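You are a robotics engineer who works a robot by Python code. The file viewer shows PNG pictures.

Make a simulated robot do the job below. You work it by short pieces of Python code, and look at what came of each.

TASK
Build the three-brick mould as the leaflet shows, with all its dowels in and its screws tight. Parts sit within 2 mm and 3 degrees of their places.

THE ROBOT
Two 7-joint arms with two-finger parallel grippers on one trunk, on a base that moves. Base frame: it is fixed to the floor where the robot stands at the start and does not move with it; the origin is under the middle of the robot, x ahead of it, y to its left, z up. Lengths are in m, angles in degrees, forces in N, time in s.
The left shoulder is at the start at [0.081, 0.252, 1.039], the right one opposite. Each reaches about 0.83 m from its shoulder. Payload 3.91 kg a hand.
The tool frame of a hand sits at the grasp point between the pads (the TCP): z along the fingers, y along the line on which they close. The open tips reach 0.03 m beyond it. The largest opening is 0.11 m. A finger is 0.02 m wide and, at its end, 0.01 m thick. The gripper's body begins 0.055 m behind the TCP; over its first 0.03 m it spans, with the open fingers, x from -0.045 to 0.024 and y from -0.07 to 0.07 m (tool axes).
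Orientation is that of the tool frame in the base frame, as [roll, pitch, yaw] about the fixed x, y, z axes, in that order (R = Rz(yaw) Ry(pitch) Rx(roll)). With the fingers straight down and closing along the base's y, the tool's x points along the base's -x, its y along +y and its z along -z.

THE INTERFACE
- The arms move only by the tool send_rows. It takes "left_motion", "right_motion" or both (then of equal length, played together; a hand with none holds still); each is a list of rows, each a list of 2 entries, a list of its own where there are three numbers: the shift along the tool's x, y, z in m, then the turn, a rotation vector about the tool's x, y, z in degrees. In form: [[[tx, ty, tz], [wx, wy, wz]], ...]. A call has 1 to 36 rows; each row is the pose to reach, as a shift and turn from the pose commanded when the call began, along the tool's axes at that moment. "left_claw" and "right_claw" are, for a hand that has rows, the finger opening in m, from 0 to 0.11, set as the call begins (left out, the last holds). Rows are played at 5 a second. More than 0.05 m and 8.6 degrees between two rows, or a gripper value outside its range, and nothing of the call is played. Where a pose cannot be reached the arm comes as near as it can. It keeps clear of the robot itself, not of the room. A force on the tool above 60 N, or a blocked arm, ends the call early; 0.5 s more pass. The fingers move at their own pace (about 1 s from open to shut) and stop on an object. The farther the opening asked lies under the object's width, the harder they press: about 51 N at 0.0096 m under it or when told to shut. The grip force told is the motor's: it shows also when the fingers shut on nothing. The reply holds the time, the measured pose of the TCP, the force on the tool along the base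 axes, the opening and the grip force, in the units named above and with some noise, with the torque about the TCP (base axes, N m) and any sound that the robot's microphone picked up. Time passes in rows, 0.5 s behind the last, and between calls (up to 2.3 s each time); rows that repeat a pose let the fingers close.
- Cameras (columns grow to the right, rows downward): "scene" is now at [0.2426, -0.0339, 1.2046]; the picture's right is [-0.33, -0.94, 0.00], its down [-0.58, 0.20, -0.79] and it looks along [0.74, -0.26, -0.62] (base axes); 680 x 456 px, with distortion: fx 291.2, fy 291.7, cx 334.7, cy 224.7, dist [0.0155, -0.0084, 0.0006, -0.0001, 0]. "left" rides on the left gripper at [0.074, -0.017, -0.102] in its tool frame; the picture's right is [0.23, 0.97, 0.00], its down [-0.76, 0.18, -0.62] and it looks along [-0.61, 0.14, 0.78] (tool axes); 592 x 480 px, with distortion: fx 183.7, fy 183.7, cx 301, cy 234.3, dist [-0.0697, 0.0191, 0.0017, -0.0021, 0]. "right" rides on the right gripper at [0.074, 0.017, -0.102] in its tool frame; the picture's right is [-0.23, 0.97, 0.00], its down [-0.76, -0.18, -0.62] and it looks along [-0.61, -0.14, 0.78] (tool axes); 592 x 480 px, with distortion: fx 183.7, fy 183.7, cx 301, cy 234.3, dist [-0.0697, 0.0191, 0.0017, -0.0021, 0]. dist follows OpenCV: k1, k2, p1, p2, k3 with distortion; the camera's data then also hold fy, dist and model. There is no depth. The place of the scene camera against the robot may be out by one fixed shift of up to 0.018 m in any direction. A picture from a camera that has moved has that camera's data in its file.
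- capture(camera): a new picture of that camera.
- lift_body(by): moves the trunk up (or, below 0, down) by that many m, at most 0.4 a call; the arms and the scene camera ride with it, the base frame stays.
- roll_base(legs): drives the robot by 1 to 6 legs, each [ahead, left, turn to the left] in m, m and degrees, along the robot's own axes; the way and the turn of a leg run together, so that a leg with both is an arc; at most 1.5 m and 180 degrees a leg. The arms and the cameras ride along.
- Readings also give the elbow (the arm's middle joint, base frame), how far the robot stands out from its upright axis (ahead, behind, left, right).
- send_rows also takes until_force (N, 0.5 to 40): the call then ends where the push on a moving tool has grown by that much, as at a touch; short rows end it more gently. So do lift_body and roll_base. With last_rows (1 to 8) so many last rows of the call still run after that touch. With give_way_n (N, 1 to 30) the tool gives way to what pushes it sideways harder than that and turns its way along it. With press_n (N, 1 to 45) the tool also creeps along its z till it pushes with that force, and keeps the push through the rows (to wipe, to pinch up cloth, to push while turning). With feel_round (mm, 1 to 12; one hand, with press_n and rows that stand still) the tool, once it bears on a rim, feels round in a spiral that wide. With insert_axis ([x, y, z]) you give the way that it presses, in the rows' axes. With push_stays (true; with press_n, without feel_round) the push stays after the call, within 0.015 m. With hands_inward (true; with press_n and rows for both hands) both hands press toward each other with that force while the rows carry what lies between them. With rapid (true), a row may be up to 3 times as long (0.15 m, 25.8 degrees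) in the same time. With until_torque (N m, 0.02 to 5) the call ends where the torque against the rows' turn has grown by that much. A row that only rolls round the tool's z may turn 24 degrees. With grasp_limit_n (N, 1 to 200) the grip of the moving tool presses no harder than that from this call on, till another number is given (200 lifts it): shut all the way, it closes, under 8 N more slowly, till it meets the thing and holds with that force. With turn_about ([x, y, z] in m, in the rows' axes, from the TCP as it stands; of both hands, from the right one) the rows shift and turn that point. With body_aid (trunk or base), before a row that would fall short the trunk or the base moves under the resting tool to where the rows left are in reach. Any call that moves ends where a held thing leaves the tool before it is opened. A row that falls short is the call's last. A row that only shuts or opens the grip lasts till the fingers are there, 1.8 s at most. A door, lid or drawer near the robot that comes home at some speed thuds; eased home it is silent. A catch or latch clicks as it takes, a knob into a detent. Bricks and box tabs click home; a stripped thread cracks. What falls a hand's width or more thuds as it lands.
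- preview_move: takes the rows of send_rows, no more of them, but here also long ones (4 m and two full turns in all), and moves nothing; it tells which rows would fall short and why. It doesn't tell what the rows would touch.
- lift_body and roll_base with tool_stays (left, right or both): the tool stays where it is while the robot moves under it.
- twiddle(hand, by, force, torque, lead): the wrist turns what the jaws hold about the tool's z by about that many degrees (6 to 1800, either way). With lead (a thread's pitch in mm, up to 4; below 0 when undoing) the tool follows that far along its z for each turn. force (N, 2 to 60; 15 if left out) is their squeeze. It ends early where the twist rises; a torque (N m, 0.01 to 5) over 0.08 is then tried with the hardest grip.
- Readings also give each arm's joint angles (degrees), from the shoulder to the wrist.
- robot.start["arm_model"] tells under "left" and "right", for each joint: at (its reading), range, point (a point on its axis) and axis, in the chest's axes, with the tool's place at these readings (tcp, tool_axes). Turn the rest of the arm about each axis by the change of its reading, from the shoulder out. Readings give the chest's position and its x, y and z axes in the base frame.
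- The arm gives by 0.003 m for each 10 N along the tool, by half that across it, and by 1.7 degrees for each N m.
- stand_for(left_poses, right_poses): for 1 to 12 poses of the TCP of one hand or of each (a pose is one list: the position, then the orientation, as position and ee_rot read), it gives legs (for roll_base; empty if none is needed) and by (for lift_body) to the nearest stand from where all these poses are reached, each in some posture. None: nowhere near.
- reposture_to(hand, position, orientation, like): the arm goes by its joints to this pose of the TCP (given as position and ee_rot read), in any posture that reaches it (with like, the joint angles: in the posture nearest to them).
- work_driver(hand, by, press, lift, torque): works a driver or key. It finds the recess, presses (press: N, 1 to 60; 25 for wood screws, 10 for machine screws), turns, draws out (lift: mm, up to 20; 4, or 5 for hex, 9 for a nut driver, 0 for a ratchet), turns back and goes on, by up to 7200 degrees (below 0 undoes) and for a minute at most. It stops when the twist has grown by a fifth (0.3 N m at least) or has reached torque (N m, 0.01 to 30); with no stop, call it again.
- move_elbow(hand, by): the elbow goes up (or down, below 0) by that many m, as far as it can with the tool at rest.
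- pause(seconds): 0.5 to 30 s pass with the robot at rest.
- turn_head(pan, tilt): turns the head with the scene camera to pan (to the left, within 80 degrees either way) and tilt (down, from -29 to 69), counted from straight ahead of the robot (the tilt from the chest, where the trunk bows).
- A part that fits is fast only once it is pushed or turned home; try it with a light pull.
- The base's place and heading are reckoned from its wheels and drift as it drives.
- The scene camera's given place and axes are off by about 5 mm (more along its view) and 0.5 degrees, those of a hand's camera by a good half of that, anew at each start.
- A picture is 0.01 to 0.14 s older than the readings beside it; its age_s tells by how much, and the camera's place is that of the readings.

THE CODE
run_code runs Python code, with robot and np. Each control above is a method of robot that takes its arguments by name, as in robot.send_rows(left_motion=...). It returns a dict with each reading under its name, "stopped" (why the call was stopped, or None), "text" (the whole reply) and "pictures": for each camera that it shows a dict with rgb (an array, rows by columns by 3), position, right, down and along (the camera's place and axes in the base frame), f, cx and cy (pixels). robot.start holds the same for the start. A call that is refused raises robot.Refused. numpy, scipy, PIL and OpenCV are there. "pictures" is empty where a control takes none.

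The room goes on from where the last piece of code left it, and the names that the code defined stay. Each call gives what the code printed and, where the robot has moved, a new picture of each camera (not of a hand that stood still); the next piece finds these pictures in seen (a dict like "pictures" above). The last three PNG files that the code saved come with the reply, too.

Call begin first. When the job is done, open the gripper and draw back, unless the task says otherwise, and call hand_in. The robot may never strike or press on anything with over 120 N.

Request:
begin()

```text
The code runs in /workdir/runs/start0.
clock: 0.0
left_position: [0.4445, 0.205, 0.9536]
left_ee_rot: [-179.9, 0.0, -179.9]
left_force: [0.1, 0.8, 0.6]
left_torque: [0.01, 0.0, -0.01]
left_finger_gap: 0.1099
left_grip_force: 0.1
left_joint angles: [122.5, 46.4, -69.2, 117.8, 98.9, -107.9, 72.7]
left_elbow: [0.3298, 0.4739, 1.0476]
right_position: [0.2811, -0.4397, 1.03]
right_ee_rot: [-179.9, 0.1, 179.9]
right_force: [-0.7, -0.6, 0.5]
right_torque: [-0.01, 0.01, -0.01]
right_finger_gap: 0.1101
right_grip_force: 0.0
right_joint angles: [87.1, 107.9, -22.0, 129.2, -59.9, 107.3, -147.5]
right_elbow: [0.0263, -0.5733, 1.1155]
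trunk travel left (down, up): [-0.3, 0.214]
robot x, y, heading: [-0.002, 0.0018, 0.2]
stands out: [0.492, 0.316, 0.546, 0.648]
chest position: [0.0647, 0.0006, 1.0498]
chest axes: [[0.8328, 0.0, -0.5536], [0.0, 1.0, 0.0], [0.5536, 0.0, 0.8328]]
head pan, tilt: [-19.2, 38.2]
at 0 s; pictures: scene, right, left
```

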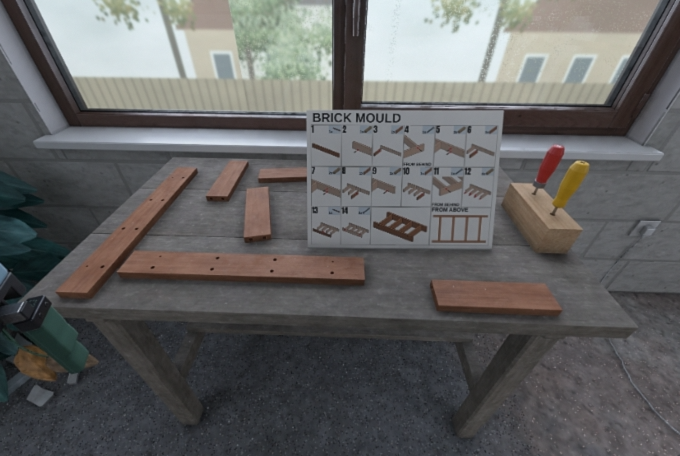

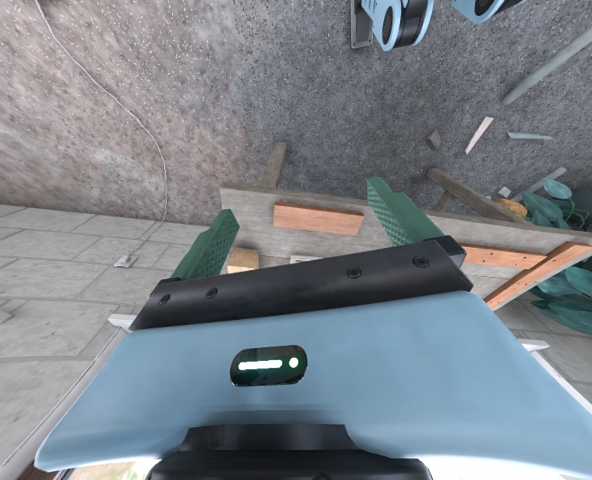

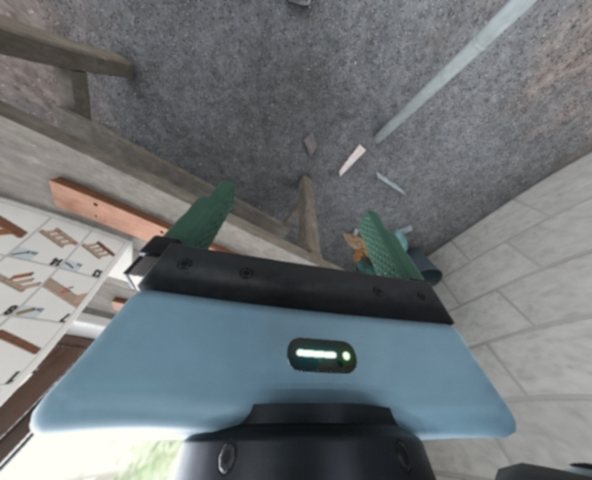

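```python
import time, cv2
from PIL import Image
s=robot.start
print(s.keys())
print(s['text'])
print(s['arm_model'])
p=s['pictures']['scene']
print({k:v for k,v in p.items() if k!='rgb'})
im=Image.fromarray(p['rgb']).crop((295,100,515,260)).resize((1320,960),Image.LANCZOS); im.save('leaf.png')
```

```text
dict_keys(['stopped', 'text', 'clock', 'left_position', 'left_ee_rot', 'left_force', 'left_torque', 'left_finger_gap', 'left_grip_force', 'left_joint angles', 'left_elbow', 'right_position', 'right_ee_rot', 'right_force', 'right_torque', 'right_finger_gap', 'right_grip_force', 'right_joint angles', 'right_elbow', 'trunk travel left (down, up)', 'robot x, y, heading', 'stands out', 'chest position', 'chest axes', 'head pan, tilt', 'pictures', 'arm_model'])
clock: 0.0
left_position: [0.4445, 0.205, 0.9536]
left_ee_rot: [-179.9, 0.0, -179.9]
left_force: [0.1, 0.8, 0.6]
left_torque: [0.01, 0.0, -0.01]
left_finger_gap: 0.1099
left_grip_force: 0.1
left_joint angles: [122.5, 46.4, -69.2, 117.8, 98.9, -107.9, 72.7]
left_elbow: [0.3298, 0.4739, 1.0476]
right_position: [0.2811, -0.4397, 1.03]
right_ee_rot: [-179.9, 0.1, 179.9]
right_force: [-0.7, -0.6, 0.5]
right_torque: [-0.01, 0.01, -0.01]
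right_finger_gap: 0.1101
right_grip_force: 0.0
right_joint angles: [87.1, 107.9, -22.0, 129.2, -59.9, 107.3, -147.5]
right_elbow: [0.0263, -0.5733, 1.1155]
trunk travel left (down, up): [-0.3, 0.214]
robot x, y, heading: [-0.002, 0.0018, 0.2]
stands out: [0.492, 0.316, 0.546, 0.648]
chest position: [0.0647, 0.0006, 1.0498]
chest axes: [[0.8328, 0.0, -0.5536], [0.0, 1.0, 0.0], [0.5536, 0.0, 0.8328]]
head pan, tilt: [-19.2, 38.2]
{'left': {'at': [122.52, 46.43, -69.25, 117.82, 98.95, -107.92, 72.75], 'range': [[-66.0, 170.0], [-23.0, 147.0], [-147.0, 147.0], [2.0, 144.0], [-164.0, 164.0], [-115.0, 115.0], [-172.0, 172.0]], 'point': [[0.02, 0.182, 0.0], [0.02, 0.252, 0.0], [0.078, 0.3243, 0.037], [0.2248, 0.4738, 0.1432], [0.252, 0.3947, 0.203], [0.2657, 0.205, 0.2893], [0.2962, 0.205, 0.2435]], 'axis': [[0.0, -1.0, 0.0], [-0.5376, 0.0, 0.8432], [-0.5812, -0.7245, -0.3706], [0.7192, -0.2443, -0.6505], [-0.0655, 0.9082, -0.4135], [-0.7951, -0.2979, -0.5282], [-0.5534, 0.0004, 0.8329]], 'slides': [False, False, False, False, False, False, False], 'tcp': [0.3709, 0.2049, 0.1311], 'tool_axes': [[-0.8329, -0.0013, -0.5534], [-0.0009, 1.0, -0.0011], [0.5534, -0.0004, -0.8329]]}, 'right': {'at': [87.13, 107.89, -22.05, 129.24, -59.93, 107.27, -147.51], 'range': [[-66.0, 170.0], [-23.0, 147.0], [-147.0, 147.0], [2.0, 144.0], [-164.0, 164.0], [-115.0, 115.0], [-172.0, 172.0]], 'point': [[0.02, -0.182, 0.0], [0.02, -0.252, 0.0], [-0.0106, -0.347, 0.0015], [-0.07, -0.5722, 0.0324], [-0.0197, -0.5461, 0.1181], [0.0861, -0.439, 0.2629], [0.1165, -0.439, 0.2171]], 'axis': [[0.0, -1.0, 0.0], [-0.0501, 0.0, -0.9987], [-0.3068, -0.9517, 0.0154], [-0.8622, 0.2847, 0.4191], [0.5063, 0.5127, 0.6934], [-0.4471, 0.8436, -0.2973], [0.5538, 0.0, -0.8327]], 'slides': [False, False, False, False, False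, False, False], 'tcp': [0.1913, -0.439, 0.1047], 'tool_axes': [[-0.8327, 0.0002, -0.5538], [0.0002, 1.0, 0.0002], [0.5538, 0.0, -0.8327]]}}
{'position': array([ 0.2426, -0.0339,  1.2046]), 'right': array([-0.329 , -0.9443,  0.    ]), 'down': array([-0.584 ,  0.2035, -0.7858]), 'along': array([ 0.7421, -0.2585, -0.6185]), 'f': 291.2, 'cx': 334.7, 'cy': 224.7, 'fy': 291.7, 'dist': array([ 0.0155, -0.0084,  0.0006, -0.0001,  0.    ]), 'model': 'radial', 'age_s': 0.036}
at 0 s; pictures: leaf.png
```

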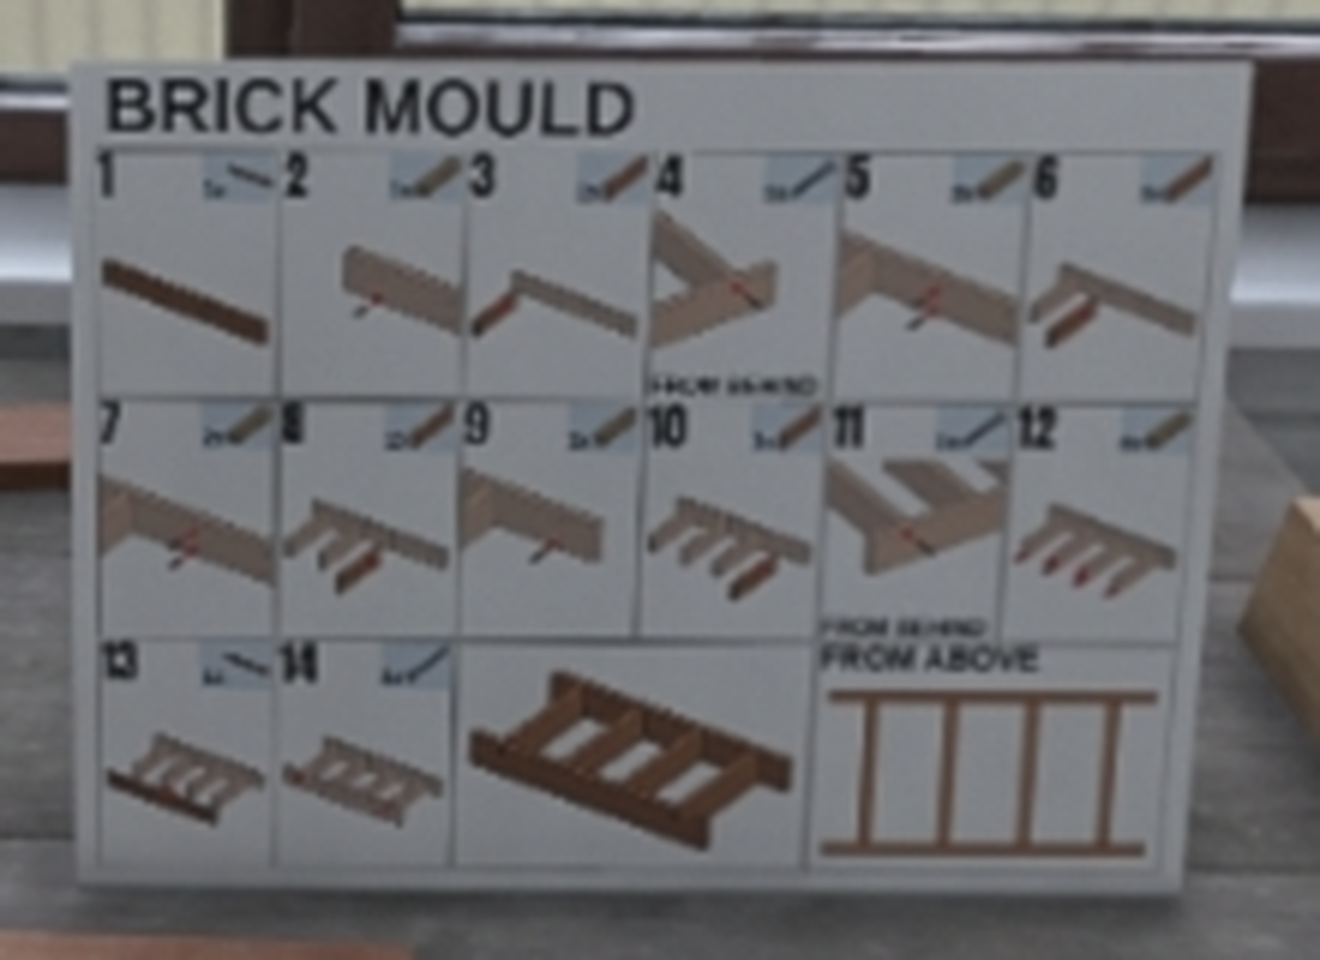

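```python
from scipy.spatial.transform import Rotation as Rot
def K_of(p): return np.array([[p['f'],0,p['cx']],[0,p.get('fy',p['f']),p['cy']],[0,0,1.]])
def Rc_of(p):
    M=np.array([p['right'],p['down'],p['along']],float).T
    u,s_,vt=np.linalg.svd(M); return u@vt
def ray(p,u,v):
    n=cv2.undistortPointsIter(np.array([[[u,v]]],float),K_of(p),np.array(p['dist'],float),None,None,(cv2.TERM_CRITERIA_COUNT|cv2.TERM_CRITERIA_EPS,100,1e-10))[0,0]
    d=Rc_of(p)@np.array([n[0],n[1],1.]); return d/np.linalg.norm(d)
def onz(p,u,v,z):
    d=ray(p,u,v); o=np.array(p['position']); return o+d*(z-o[2])/d[2]
def onplane(p,u,v,P0,n):
    d=ray(p,u,v); o=np.array(p['position']); return o+d*(np.dot(np.array(P0)-o,n)/np.dot(d,n))
def proj(p,X):
    X=np.atleast_2d(np.array(X,float)); Xc=(X-np.array(p['position']))@Rc_of(p)
    uv,_=cv2.projectPoints(Xc,np.zeros(3),np.zeros(3),K_of(p),np.array(p['dist'],float)); return uv[:,0]
def tri(obs):
    A=np.zeros((3,3));b=np.zeros(3)
    for p,u,v in obs:
        d=ray(p,u,v);M=np.eye(3)-np.outer(d,d);A+=M;b+=M@np.array(p['position'])
    X=np.linalg.solve(A,b)
    return X,[np.round(proj(p,X)[0]-[u,v],2) for p,u,v in obs]
from PIL import ImageDraw
def crop(p,box,sc,name,grid=True,gain=1.0,marks=None):
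    rgb=p['rgb'] if isinstance(p,dict) else p
    rgb=np.clip(rgb.astype(float)*gain,0,255).astype(np.uint8)
    x0,y0,x1,y1=box
    im=Image.fromarray(rgb).crop(box).resize((int((x1-x0)*sc),int((y1-y0)*sc)),Image.BICUBIC)
    d=ImageDraw.Draw(im)
    if grid:
        st=10 if sc>=6 else (20 if sc>=3 else 50)
        for x in range((x0//st+1)*st,x1,st):
            X=(x-x0+.5)*sc; d.line([X,0,X,8],fill=(255,255,0)); d.text((X+2,8),str(x),fill=(255,255,0))
        for y in range((y0//st+1)*st,y1,st):
            Y=(y-y0+.5)*sc; d.line([0,Y,8,Y],fill=(255,255,0)); d.text((10,Y-5),str(y),fill=(255,255,0))
    if marks is not None:
        for u,v in marks:
            X=(u-x0+.5)*sc;Y=(v-y0+.5)*sc; d.line([X-5,Y,X+5,Y],fill=(0,255,255)); d.line([X,Y-5,X,Y+5],fill=(0,255,255))
    im.save(name); return im
P0=s['pictures']['scene']
crop(P0,(30,140,380,330),4,'a.png',gain=1.3)
crop(P0,(400,120,660,350),4,'b.png',gain=1.3)
for z in (0.7,0.75,0.8):
    print(z,[np.round(onz(P0,u,v,z),3) for u,v in [(45,305),(636,327),(175,157),(308,247),(493,249)]])
```

```text
0.7 [array([0.793, 0.408, 0.7  ]), array([ 0.356, -0.689,  0.7  ]), array([1.464, 0.209, 0.7  ]), array([ 0.784, -0.15 ,  0.7  ]), array([ 0.623, -0.59 ,  0.7  ])]
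0.75 [array([0.738, 0.364, 0.75 ]), array([ 0.345, -0.624,  0.75 ]), array([1.343, 0.185, 0.75 ]), array([ 0.73 , -0.139,  0.75 ]), array([ 0.585, -0.535,  0.75 ])]
0.8 [array([0.684, 0.32 , 0.8  ]), array([ 0.334, -0.56 ,  0.8  ]), array([1.222, 0.161, 0.8  ]), array([ 0.676, -0.127,  0.8  ]), array([ 0.548, -0.48 ,  0.8  ])]
at 0 s; pictures: a.png, b.png
```

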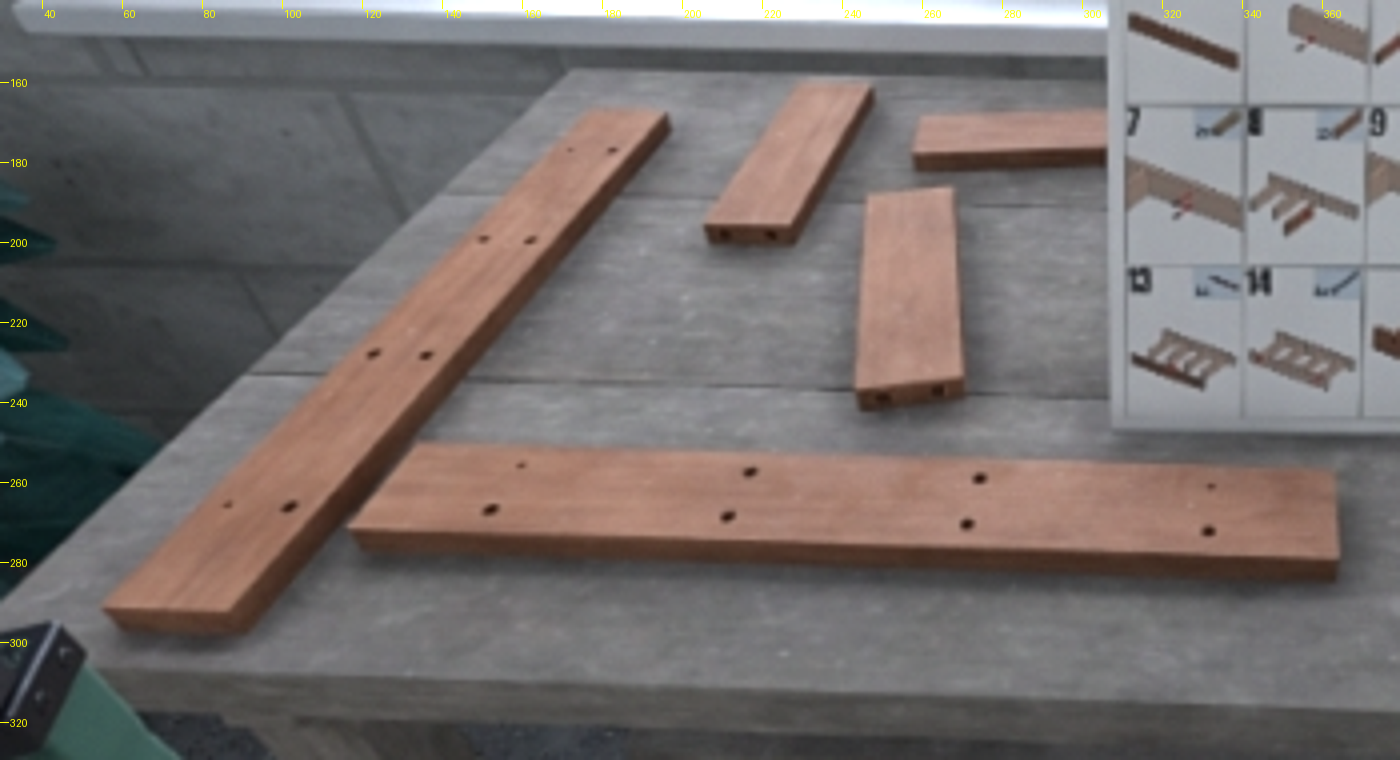

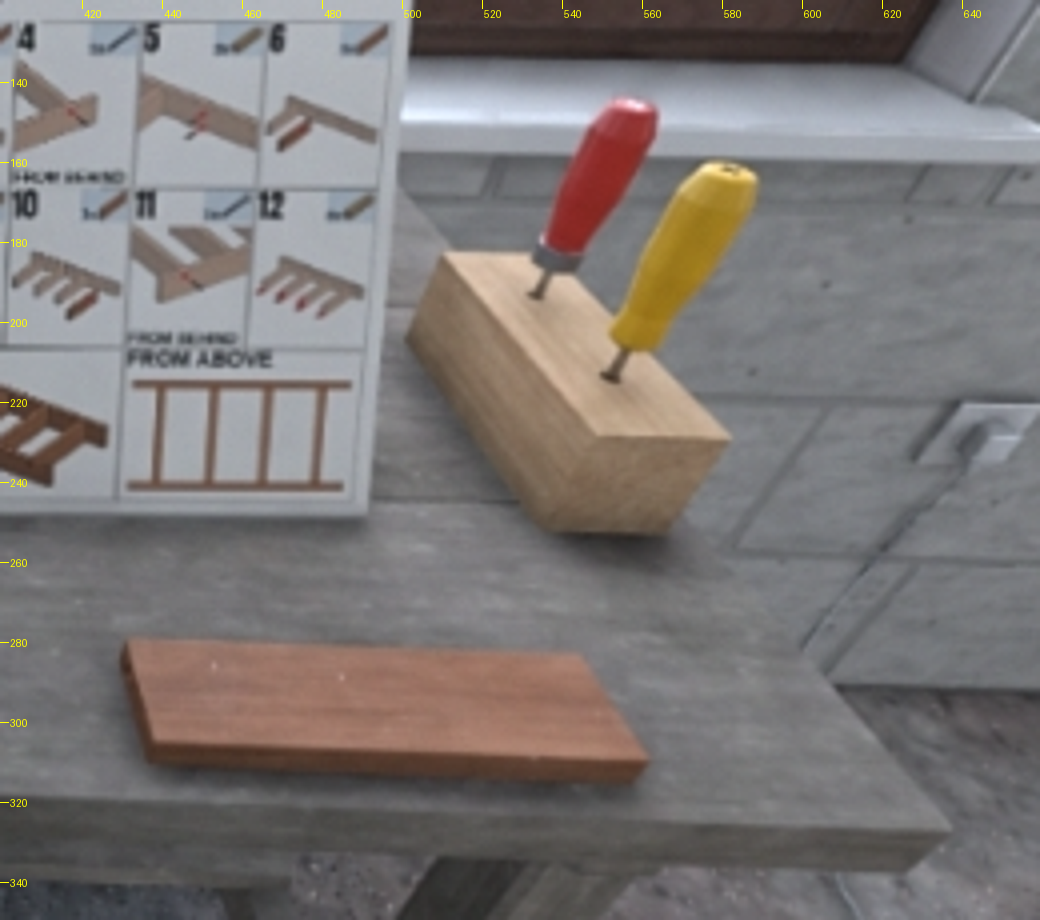

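```python
ims=[]
for pan,tilt in [(70,35),(-75,35),(-20,65)]:
    r=robot.turn_head(pan=pan,tilt=tilt)
    print(r['pictures'].keys())
    p=robot.capture(camera='scene')['pictures']['scene']; ims.append(p['rgb'])
print(r['text'])
Image.fromarray(np.hstack(ims[:2])).save('a.png');Image.fromarray(ims[2]).save('b.png')
r=robot.turn_head(pan=-20,tilt=38)
```

```text
dict_keys([])
dict_keys([])
dict_keys([])
clock: 6.4
left_position: [0.4445, 0.205, 0.9536]
left_ee_rot: [-179.9, 0.0, -179.9]
left_force: [-1.5, 0.7, 1.3]
left_torque: [-0.01, 0.02, -0.04]
left_finger_gap: 0.1099
left_grip_force: 0.1
left_joint angles: [122.5, 46.4, -69.2, 117.8, 98.9, -107.9, 72.7]
left_elbow: [0.3298, 0.4739, 1.0476]
right_position: [0.2811, -0.4397, 1.0301]
right_ee_rot: [-179.9, 0.1, 179.9]
right_force: [0.7, 0.0, 0.1]
right_torque: [-0.02, -0.02, 0.01]
right_finger_gap: 0.1101
right_grip_force: 0.1
right_joint angles: [87.1, 107.9, -22.0, 129.2, -59.9, 107.3, -147.5]
right_elbow: [0.0237, -0.572, 1.1157]
trunk travel left (down, up): [-0.3, 0.214]
robot x, y, heading: [-0.002, 0.0018, 0.2]
stands out: [0.492, 0.316, 0.546, 0.648]
chest position: [0.0647, 0.0006, 1.0498]
chest axes: [[0.8328, 0.0, -0.5536], [0.0, 1.0, 0.0], [0.5536, 0.0, 0.8328]]
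head pan, tilt: [-20.0, 64.9]
at 8 s; pictures: scene, a.png, b.png
```

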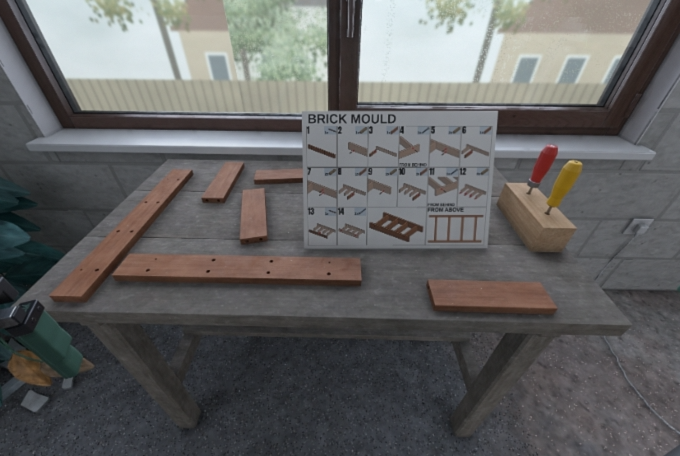

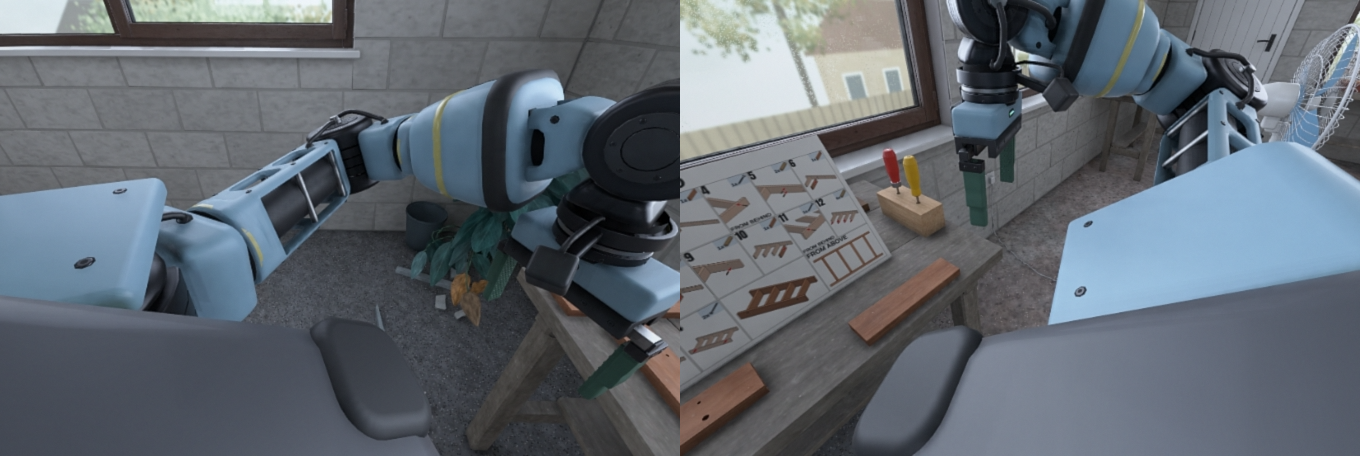

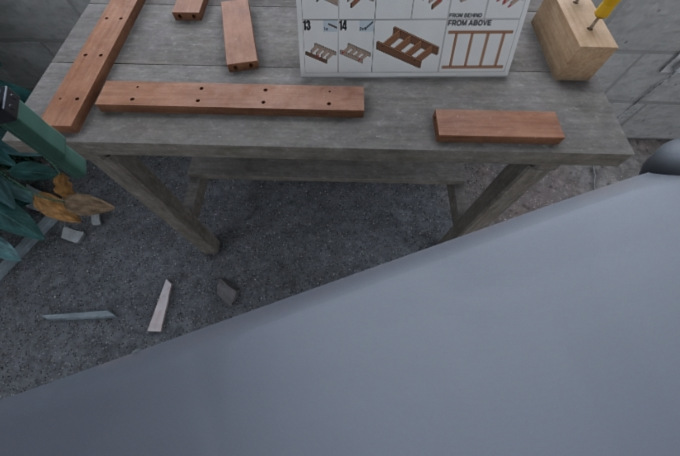

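```python
PR=s['pictures']['right'];PL=s['pictures']['left']
crop(PR,(200,160,400,290),6,'a.png')
crop(PL,(0,130,200,400),4,'b.png')
print(tri([(P0,637,327),(PR,220,187)]))
print(tri([(P0,561.5,310),(PR,274,205)]))
print(tri([(P0,436,305),(PR,364,216)]))
```

```text
(array([ 0.34405653, -0.65296912,  0.7268239 ]), [array([2.09, 3.14]), array([0.47, 2.35])])
(array([ 0.41147876, -0.53766097,  0.74351412]), [array([1.02, 2.38]), array([0.13, 1.76])])
(array([ 0.49516448, -0.32442873,  0.74333859]), [array([0.68, 2.97]), array([0.04, 2.11])])
at 8 s; pictures: a.png, b.png
```

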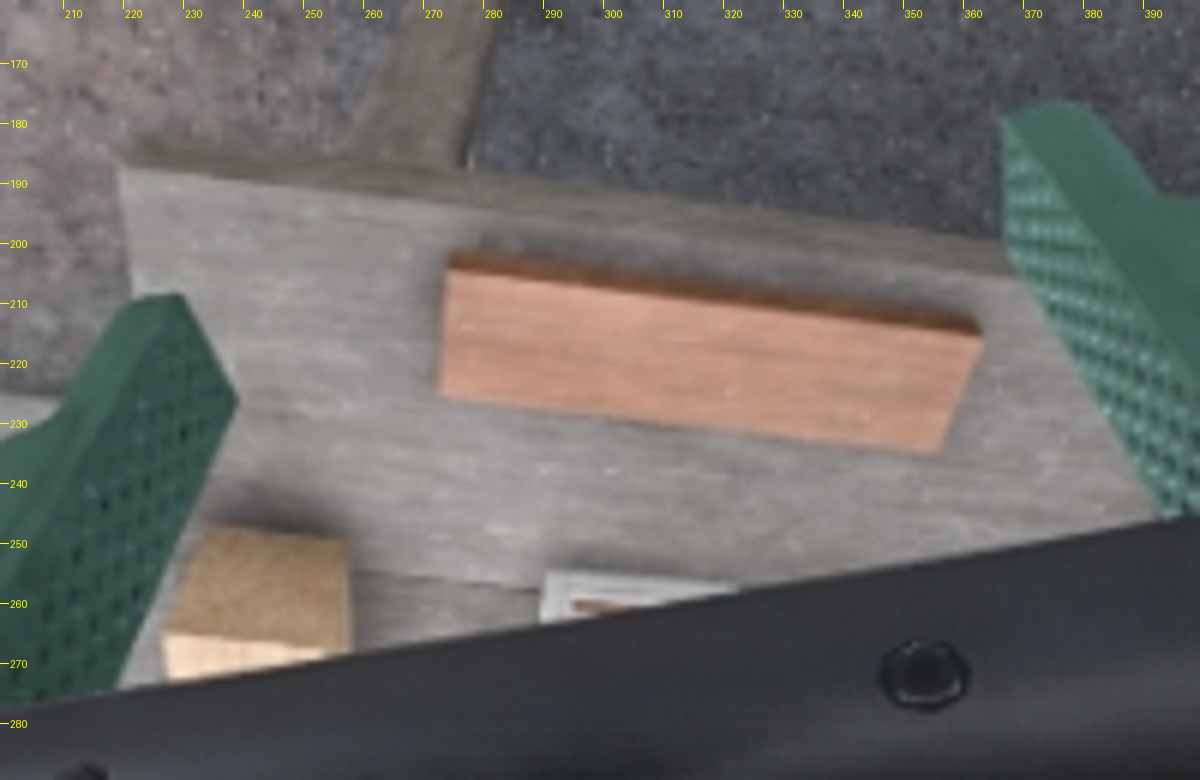

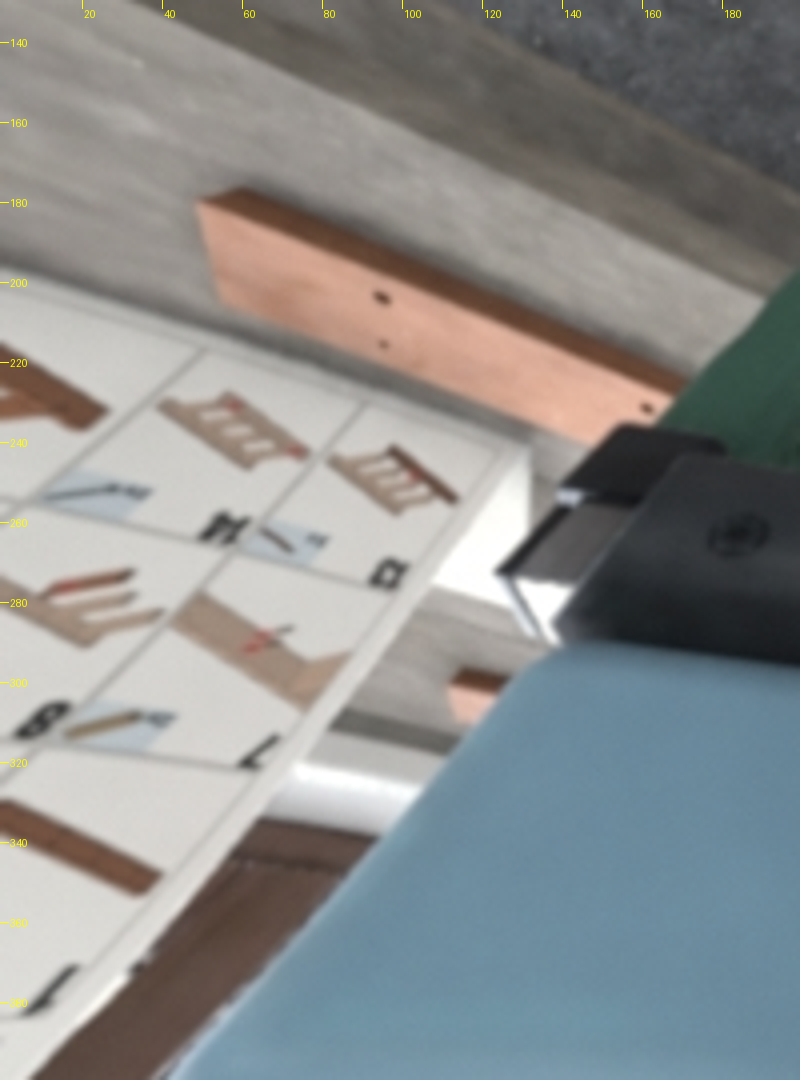

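```python
ST={}
def upd(r):
    global ST
    ST={k:v for k,v in r.items() if k not in('pictures','text')}; return r
upd(r)
def Rm(e): return Rot.from_euler('xyz',e,degrees=True).as_matrix()
def Em(R): return Rot.from_matrix(R).as_euler('xyz',degrees=True)
def pose(h): return np.array(ST[h+'_position'],float),Rm(ST[h+'_ee_rot'])
def brief(r=None,hands=('left','right')):
    r=r or ST
    for h in hands:
        print(h[0].upper(),r[h+'_position'],r[h+'_ee_rot'],'F',r[h+'_force'],'T',r[h+'_torque'],'gap',r[h+'_finger_gap'],'gf',r[h+'_grip_force'],'J',r[h+'_joint angles'])
    if r.get('stopped'): print('STOPPED',r['stopped'])
def cap(c): 
    r=robot.capture(camera=c); return r['pictures'][c]
r=upd(robot.lift_body(by=0.2)); print(r['text'])
r=upd(robot.roll_base(legs=[[0,0,-22]])); print(r['text'])
r=upd(robot.turn_head(pan=0,tilt=45))
```

```text
clock: 10.8
left_position: [0.4466, 0.2055, 1.1525]
left_ee_rot: [-179.8, 0.1, 180.0]
left_force: [-0.2, 0.1, 0.0]
left_torque: [0.0, -0.01, -0.01]
left_finger_gap: 0.1099
left_grip_force: 0.1
left_joint angles: [91.7, 38.9, -60.9, 103.8, 88.4, -114.0, 62.7]
left_elbow: [0.2907, 0.4439, 1.2177]
right_position: [0.2811, -0.4382, 1.2296]
right_ee_rot: [179.8, -0.2, -180.0]
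right_force: [-0.7, 0.3, -0.1]
right_torque: [-0.04, -0.01, 0.03]
right_finger_gap: 0.1101
right_grip_force: 0.1
right_joint angles: [27.8, 101.2, 9.4, 120.9, -66.1, 106.6, -146.4]
right_elbow: [0.0231, -0.5802, 1.3189]
trunk travel left (down, up): [-0.5, 0.014]
robot x, y, heading: [-0.0019, 0.0018, 0.2]
stands out: [0.496, 0.28, 0.518, 0.651]
chest position: [-0.0033, -0.0002, 1.2497]
chest axes: [[0.9822, 0.0001, -0.1881], [-0.0001, 1.0, 0.0], [0.1881, 0.0, 0.9822]]
head pan, tilt: [-20.0, 38.1]
clock: 12.4
left_position: [0.4907, 0.0293, 1.1524]
left_ee_rot: [-179.9, -0.1, 158.7]
left_force: [0.6, -0.1, 0.5]
left_torque: [0.03, -0.03, 0.01]
left_finger_gap: 0.1099
left_grip_force: 0.1
left_joint angles: [91.8, 39.0, -61.0, 103.8, 88.4, -114.1, 62.7]
left_elbow: [0.433, 0.3049, 1.22]
right_position: [0.1022, -0.5117, 1.2305]
right_ee_rot: [179.8, -0.1, 158.6]
right_force: [-0.2, -0.5, -0.7]
right_torque: [0.01, -0.01, 0.0]
right_finger_gap: 0.1101
right_grip_force: 0.1
right_joint angles: [27.9, 101.1, 9.4, 120.9, -66.1, 106.5, -146.4]
right_elbow: [-0.185, -0.5448, 1.3209]
trunk travel left (down, up): [-0.499, 0.015]
robot x, y, heading: [0.0005, 0.001, -21.3]
stands out: [0.496, 0.28, 0.519, 0.651]
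chest position: [-0.0031, 0.0017, 1.2507]
chest axes: [[0.9148, -0.3575, -0.1881], [0.364, 0.9314, -0.0002], [0.1753, -0.0683, 0.9822]]
head pan, tilt: [-20.0, 38.0]
at 14 s; pictures: scene, right, left
```

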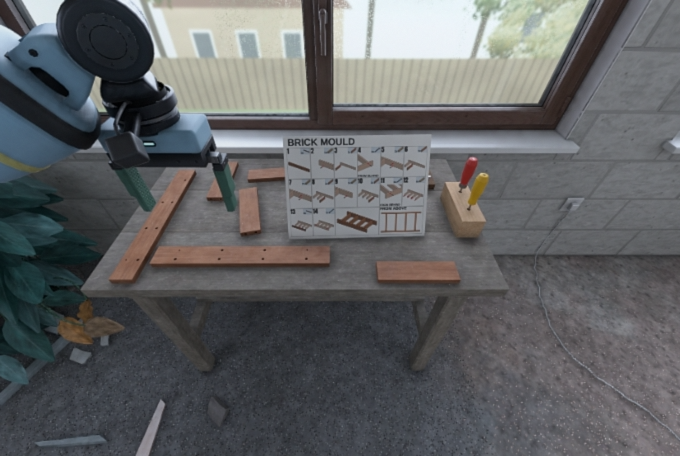

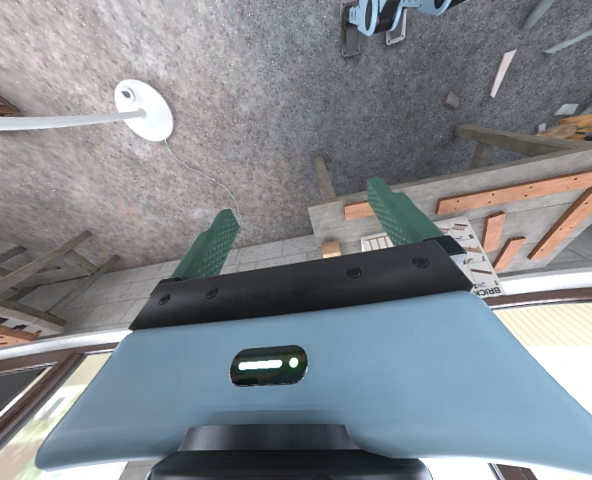

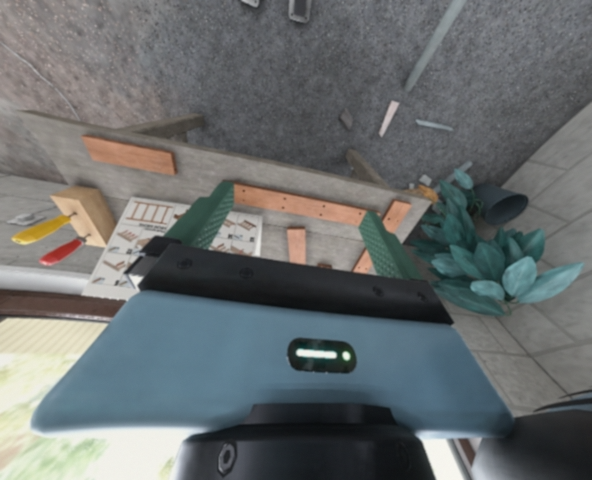

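```python
r=upd(robot.roll_base(legs=[[0.2,0,0]])); print(r['text'])
p=cap('scene'); P1=p
print(p['position'])
crop(p,(230,100,560,330),4,'a.png',gain=1.3)
```

```text
clock: 15.8
left_position: [0.6759, -0.0461, 1.1534]
left_ee_rot: [-179.9, 0.0, 158.6]
left_force: [0.2, 0.7, 0.0]
left_torque: [0.02, 0.0, 0.01]
left_finger_gap: 0.1099
left_grip_force: 0.0
left_joint angles: [91.8, 39.0, -60.9, 103.8, 88.4, -114.1, 62.6]
left_elbow: [0.6159, 0.23, 1.2186]
right_position: [0.2876, -0.5863, 1.2302]
right_ee_rot: [179.9, 0.0, 158.5]
right_force: [0.1, 0.4, 0.7]
right_torque: [0.0, 0.01, -0.01]
right_finger_gap: 0.1101
right_grip_force: 0.1
right_joint angles: [27.9, 101.1, 9.4, 120.9, -66.1, 106.6, -146.3]
right_elbow: [-0.0038, -0.6179, 1.3194]
trunk travel left (down, up): [-0.499, 0.015]
robot x, y, heading: [0.1856, -0.0751, -21.5]
stands out: [0.495, 0.28, 0.518, 0.651]
chest position: [0.1819, -0.0728, 1.2505]
chest axes: [[0.9147, -0.3582, -0.1871], [0.3647, 0.9311, 0.0], [0.1742, -0.0682, 0.9823]]
head pan, tilt: [0.0, 45.1]
[ 0.3037 -0.1208  1.4167]
at 16 s; pictures: scene, right, left, a.png
```

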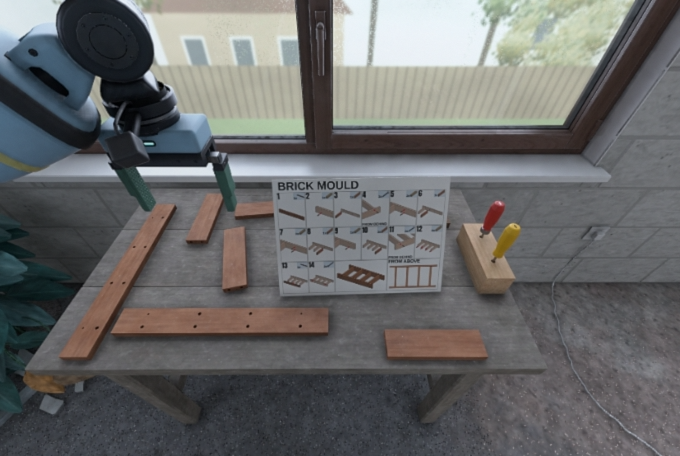

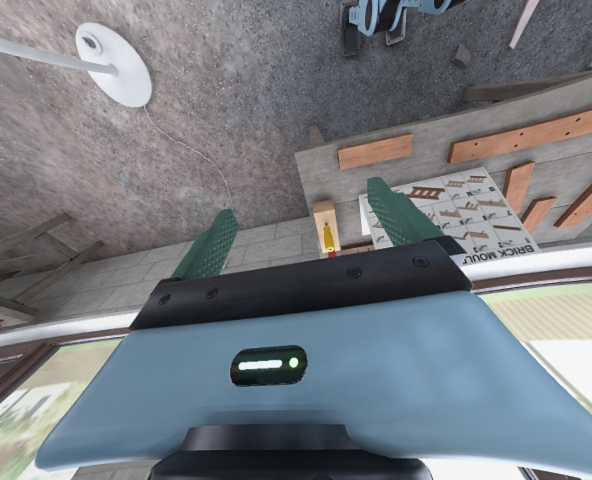

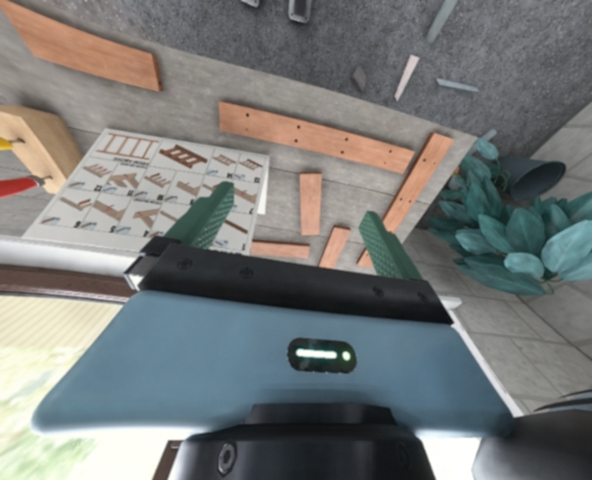

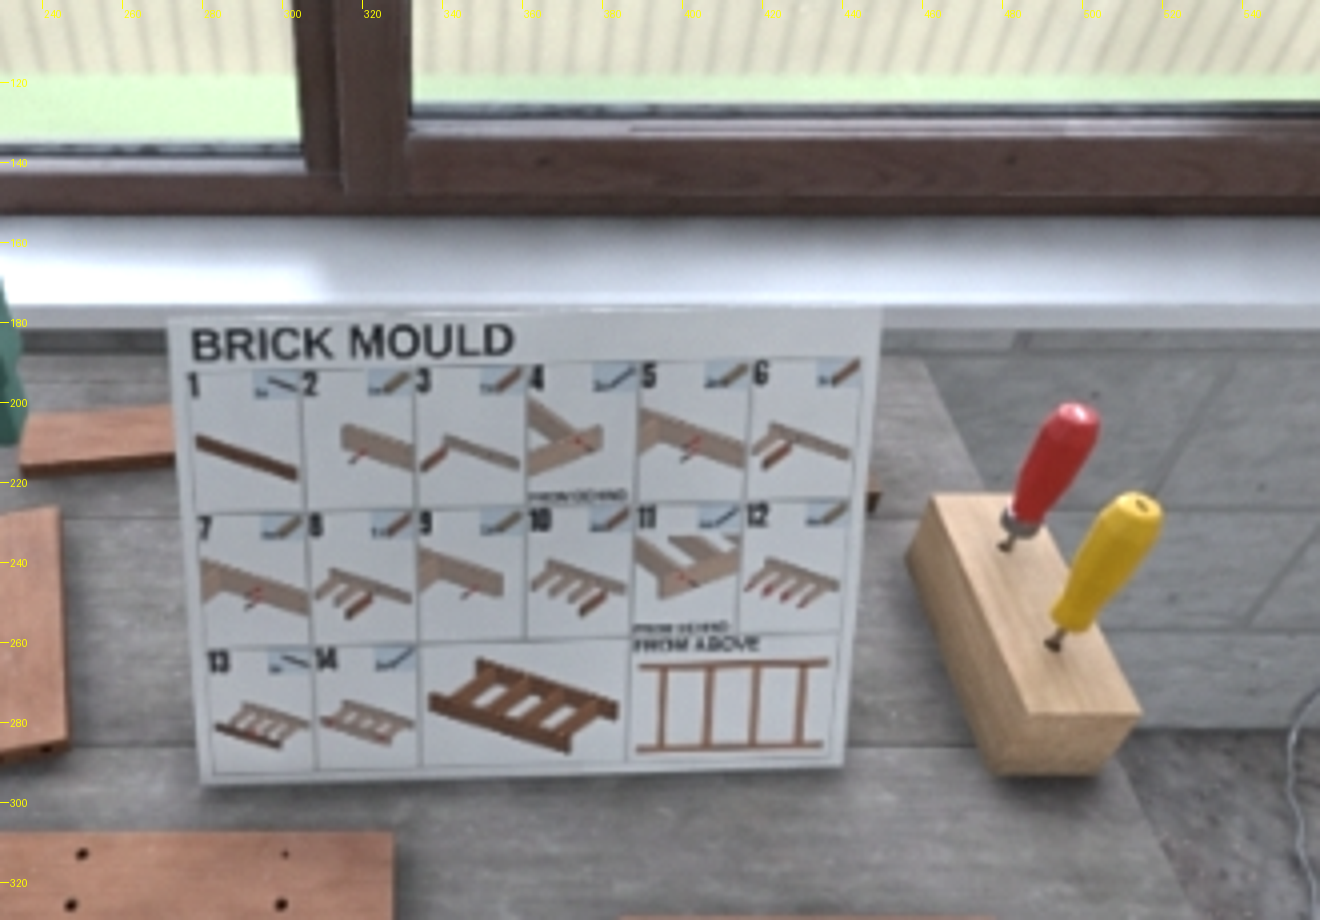

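```python
def Rz(a): return Rot.from_euler('z',a,degrees=True).as_matrix()
def Rx(a): return Rot.from_euler('x',a,degrees=True).as_matrix()
def Ry(a): return Rot.from_euler('y',a,degrees=True).as_matrix()
WF={'R':Rz(-22.0),'o':np.zeros(3)}   # W -> base
def b2w(p): return WF['R'].T@(np.array(p,float)-WF['o'])
def w2b(p): return WF['R']@np.array(p,float)+WF['o']
def picW(p):
    q=dict(p); q['position']=b2w(p['position'])
    for k in('right','down','along'): q[k]=WF['R'].T@np.array(p[k])
    return q
def pose(h): return b2w(ST[h+'_position']),WF['R'].T@Rm(ST[h+'_ee_rot'])
def force(h): return WF['R'].T@np.array(ST[h+'_force'])
def torque(h): return WF['R'].T@np.array(ST[h+'_torque'])
def cap(c):
    r=robot.capture(camera=c); return picW(r['pictures'][c])
np.set_printoptions(precision=4,suppress=True,linewidth=160)
def brief(hands=('left','right')):
    if isinstance(hands,str): hands=(hands,)
    for h in hands:
        p,R=pose(h)
        print(h[0].upper(),p,'z',np.round(R[:,2],3),'y',np.round(R[:,1],3),'F',np.round(force(h),1),'T',np.round(torque(h),2),'gap',ST[h+'_finger_gap'],'gf',ST[h+'_grip_force'],'J',ST[h+'_joint angles'],'el',np.round(b2w(ST[h+'_elbow']),2))
    if ST.get('stopped'): print('STOPPED',ST['stopped'])
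def frame(z,y=None,x=None):
    z=np.array(z,float);z/=np.linalg.norm(z)
    if y is not None:
        y=np.array(y,float);y-=z*(y@z);y/=np.linalg.norm(y);x=np.cross(y,z)
    else:
        x=np.array(x,float);x-=z*(x@z);x/=np.linalg.norm(x);y=np.cross(z,x)
    return np.array([x,y,z]).T
DOWN=frame([0,0,-1],[0,1,0])
def rows_for(p0,R0,wps,v=0.03,w=7.0,n=None):
    rows=[];pa,Ra=p0,R0
    for pb,Rb in wps:
        pb=pa if pb is None else np.array(pb,float); Rb=Ra if Rb is None else Rb
        rv=Rot.from_matrix(Ra.T@Rb).as_rotvec()
        k=n or max(1,int(np.ceil(max(np.linalg.norm(pb-pa)/v,np.degrees(np.linalg.norm(rv))/w))))
        for i in range(1,k+1):
            t=i/k; rows.append((pa+(pb-pa)*t,Ra@Rot.from_rotvec(rv*t).as_matrix()))
        pa,Ra=pb,Rb
    return rows
def rel(p0,R0,rows): return [[(R0.T@(p-p0)).tolist(),np.degrees(Rot.from_matrix(R0.T@R).as_rotvec()).tolist()] for p,R in rows]
LAST={}
def extra(r):
    ls=[l for l in r['text'].split('\n') if not any(l.startswith(k) for k in('clock','left_','right_','trunk travel','robot x','stands out','chest ','head pan'))]
    if ls: print('  >>',' | '.join(ls))
def send(**kw):
    r=upd(robot.send_rows(**kw)); LAST['r']=r; extra(r); return r
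def path(h,wps,claw=None,v=0.03,w=7.0,hold=0,**kw):
    p0,R0=pose(h); rows=rows_for(p0,R0,wps,v,w); rows+= [rows[-1]]*hold
    while rows:
        ch,rows=rows[:36],rows[36:]
        a={h+'_motion':rel(p0,R0,ch)}
        if claw is not None: a[h+'_claw']=claw
        r=send(**a,**kw)
        if r['stopped']: return r
        p0,R0=ch[-1]
    return r
def go(h,p=None,R=None,**kw): return path(h,[(p,R)],**kw)
def prev(h,wps):
    p0,R0=pose(h); rows=rows_for(p0,R0,wps,0.15,25)[:36]
    r=robot.preview_move(**{h+'_motion':rel(p0,R0,rows)}); print(r['text']); return r
P0w=picW(P0);P1w=picW(P1)
for nm,a,b in [('TL',(306,110.5),(271.5,178.5)),('TR',(503.5,110.5),(449.5,176)),('BL',(308,247),(279.5,295)),('BR',(491.5,248.5),(440,290.5)),('tabFR',(637,327),(544,370)),('red',(557,145),(498,202)),('yel',(581,161),(514,225))]:
    print(nm,tri([(P0w,*a),(P1w,*b)]))
brief()
```

```text
TL (array([0.8881, 0.1553, 1.0068]), [array([-0.67, -0.21]), array([0.64, 0.14])])
TR (array([ 0.8965, -0.266 ,  1.0101]), [array([-1.56, -0.34]), array([1.31, 0.45])])
BL (array([0.7358, 0.1485, 0.7444]), [array([-1.04, -0.29]), array([0.95, 0.2 ])])
BR (array([ 0.7539, -0.2764,  0.7432]), [array([-1.28, -0.51]), array([1.02, 0.53])])
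tabFR (array([ 0.5539, -0.4461,  0.7529]), [array([-2.13, -1.05]), array([1.42, 1.05])])
red (array([ 0.8852, -0.4024,  0.9405]), [array([-1.53, -0.34]), array([1.24, 0.46])])
yel (array([ 0.8044, -0.4068,  0.9409]), [array([-1.28, -0.28]), array([0.99, 0.4 ])])
L [0.644  0.2105 1.1534] z [ 0.    -0.002 -1.   ] y [-0.01   1.    -0.002] F [-0.1  0.7  0. ] T [0.02 0.01 0.01] gap 0.1099 gf 0.0 J [91.8, 39.0, -60.9, 103.8, 88.4, -114.1, 62.6] el [0.48 0.44 1.22]
R [ 0.4863 -0.4359  1.2302] z [-0.     0.002 -1.   ] y [-0.009  1.     0.002] F [-0.1  0.4  0.7] T [-0.    0.01 -0.01] gap 0.1101 gf 0.1 J [27.9, 101.1, 9.4, 120.9, -66.1, 106.6, -146.3] el [ 0.23 -0.57  1.32]
at 16 s; pictures: none, as the robot has not moved
```

```python
Rt=Ry(-20)@DOWN
print(Rt[:,2])
prev('right',[([0.85,-0.36,1.2],Rt)])
```

```text
[ 0.342   0.     -0.9397]
every row is in reach
at 16 s; pictures: scene
```

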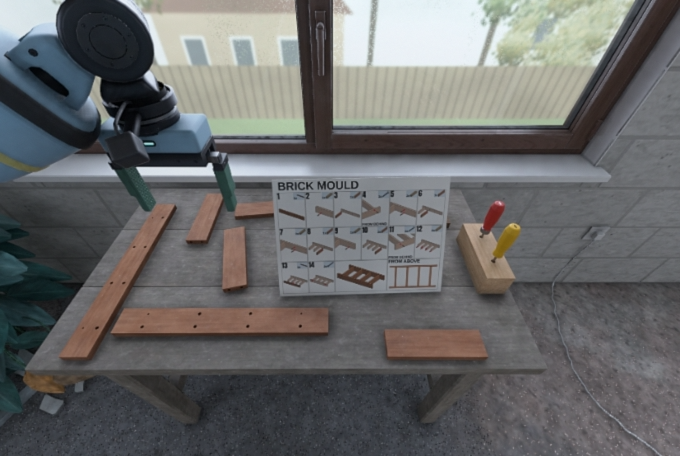

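```python
go('right',[0.88,-0.36,1.2],Rt); brief()
```

```text
>> right hand out of reach, approached as far as the arm can: row 14 (row 14: joint 1, 2 at its end (1 is at the shoulder); short by 0.009 m and 0.0 degrees) | right joints allow a turn about the tool's z of: [330.0, 0.0]
L [0.6443 0.2103 1.153 ] z [ 0.    -0.002 -1.   ] y [-0.01   1.    -0.002] F [ 0.  -0.1 -0.4] T [0.   0.02 0.  ] gap 0.1099 gf 0.1 J [91.9, 39.1, -61.2, 103.8, 88.5, -113.9, 62.6] el [0.48 0.44 1.22]
R [ 0.8706 -0.3616  1.1999] z [ 0.335  0.001 -0.942] y [-0.006  1.    -0.002] F [-0.9 -0.2 -0.4] T [0.01 0.03 0.  ] gap 0.1101 gf 0.0 J [-66.5, 146.7, 90.1, 46.6, -91.8, 83.5, -166.3] el [ 0.51 -0.4   1.31]
at 20 s; pictures: scene, right
```

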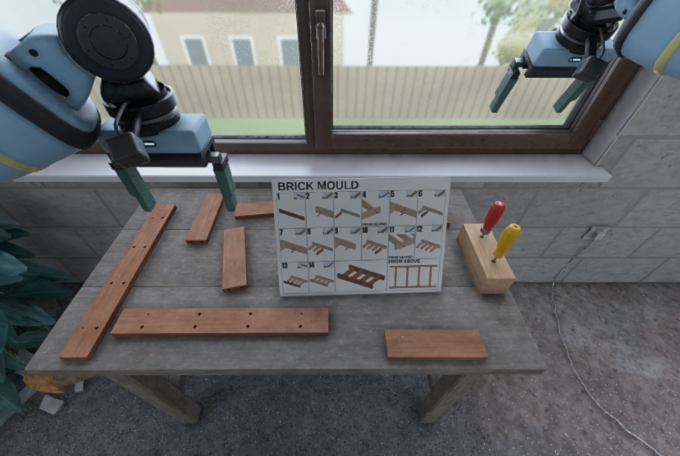

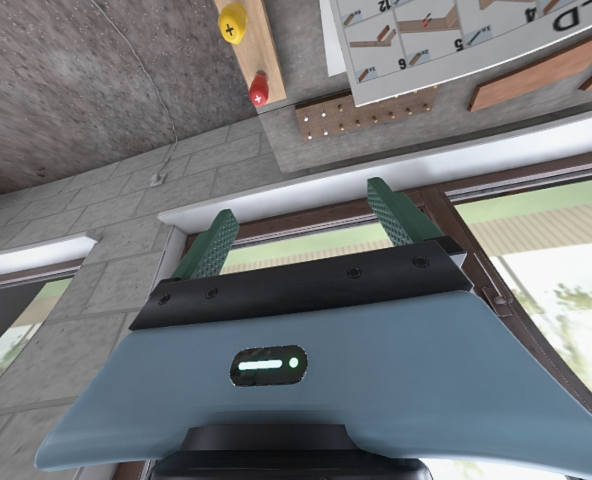

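```python
p=cap('right');PR2=p
crop(p,(200,0,480,190),5,'a.png',gain=1.2)
for u,v in [(293,105),(303,143),(440,86),(432,112),(258,113),(284,173),(327,76),(347,71)]:
    print((u,v),onz(p,u,v,0.74))
```

```text
(293, 105) [ 0.9728 -0.3703  0.74  ]
(303, 143) [ 1.0837 -0.3666  0.74  ]
(440, 86) [1.0112 0.0098 0.74  ]
(432, 112) [1.0753 0.013  0.74  ]
(258, 113) [ 0.9691 -0.465   0.74  ]
(284, 173) [ 1.1778 -0.4547  0.74  ]
(327, 76) [ 0.9301 -0.2767  0.74  ]
(347, 71) [ 0.9305 -0.2294  0.74  ]
at 20 s; pictures: a.png
```

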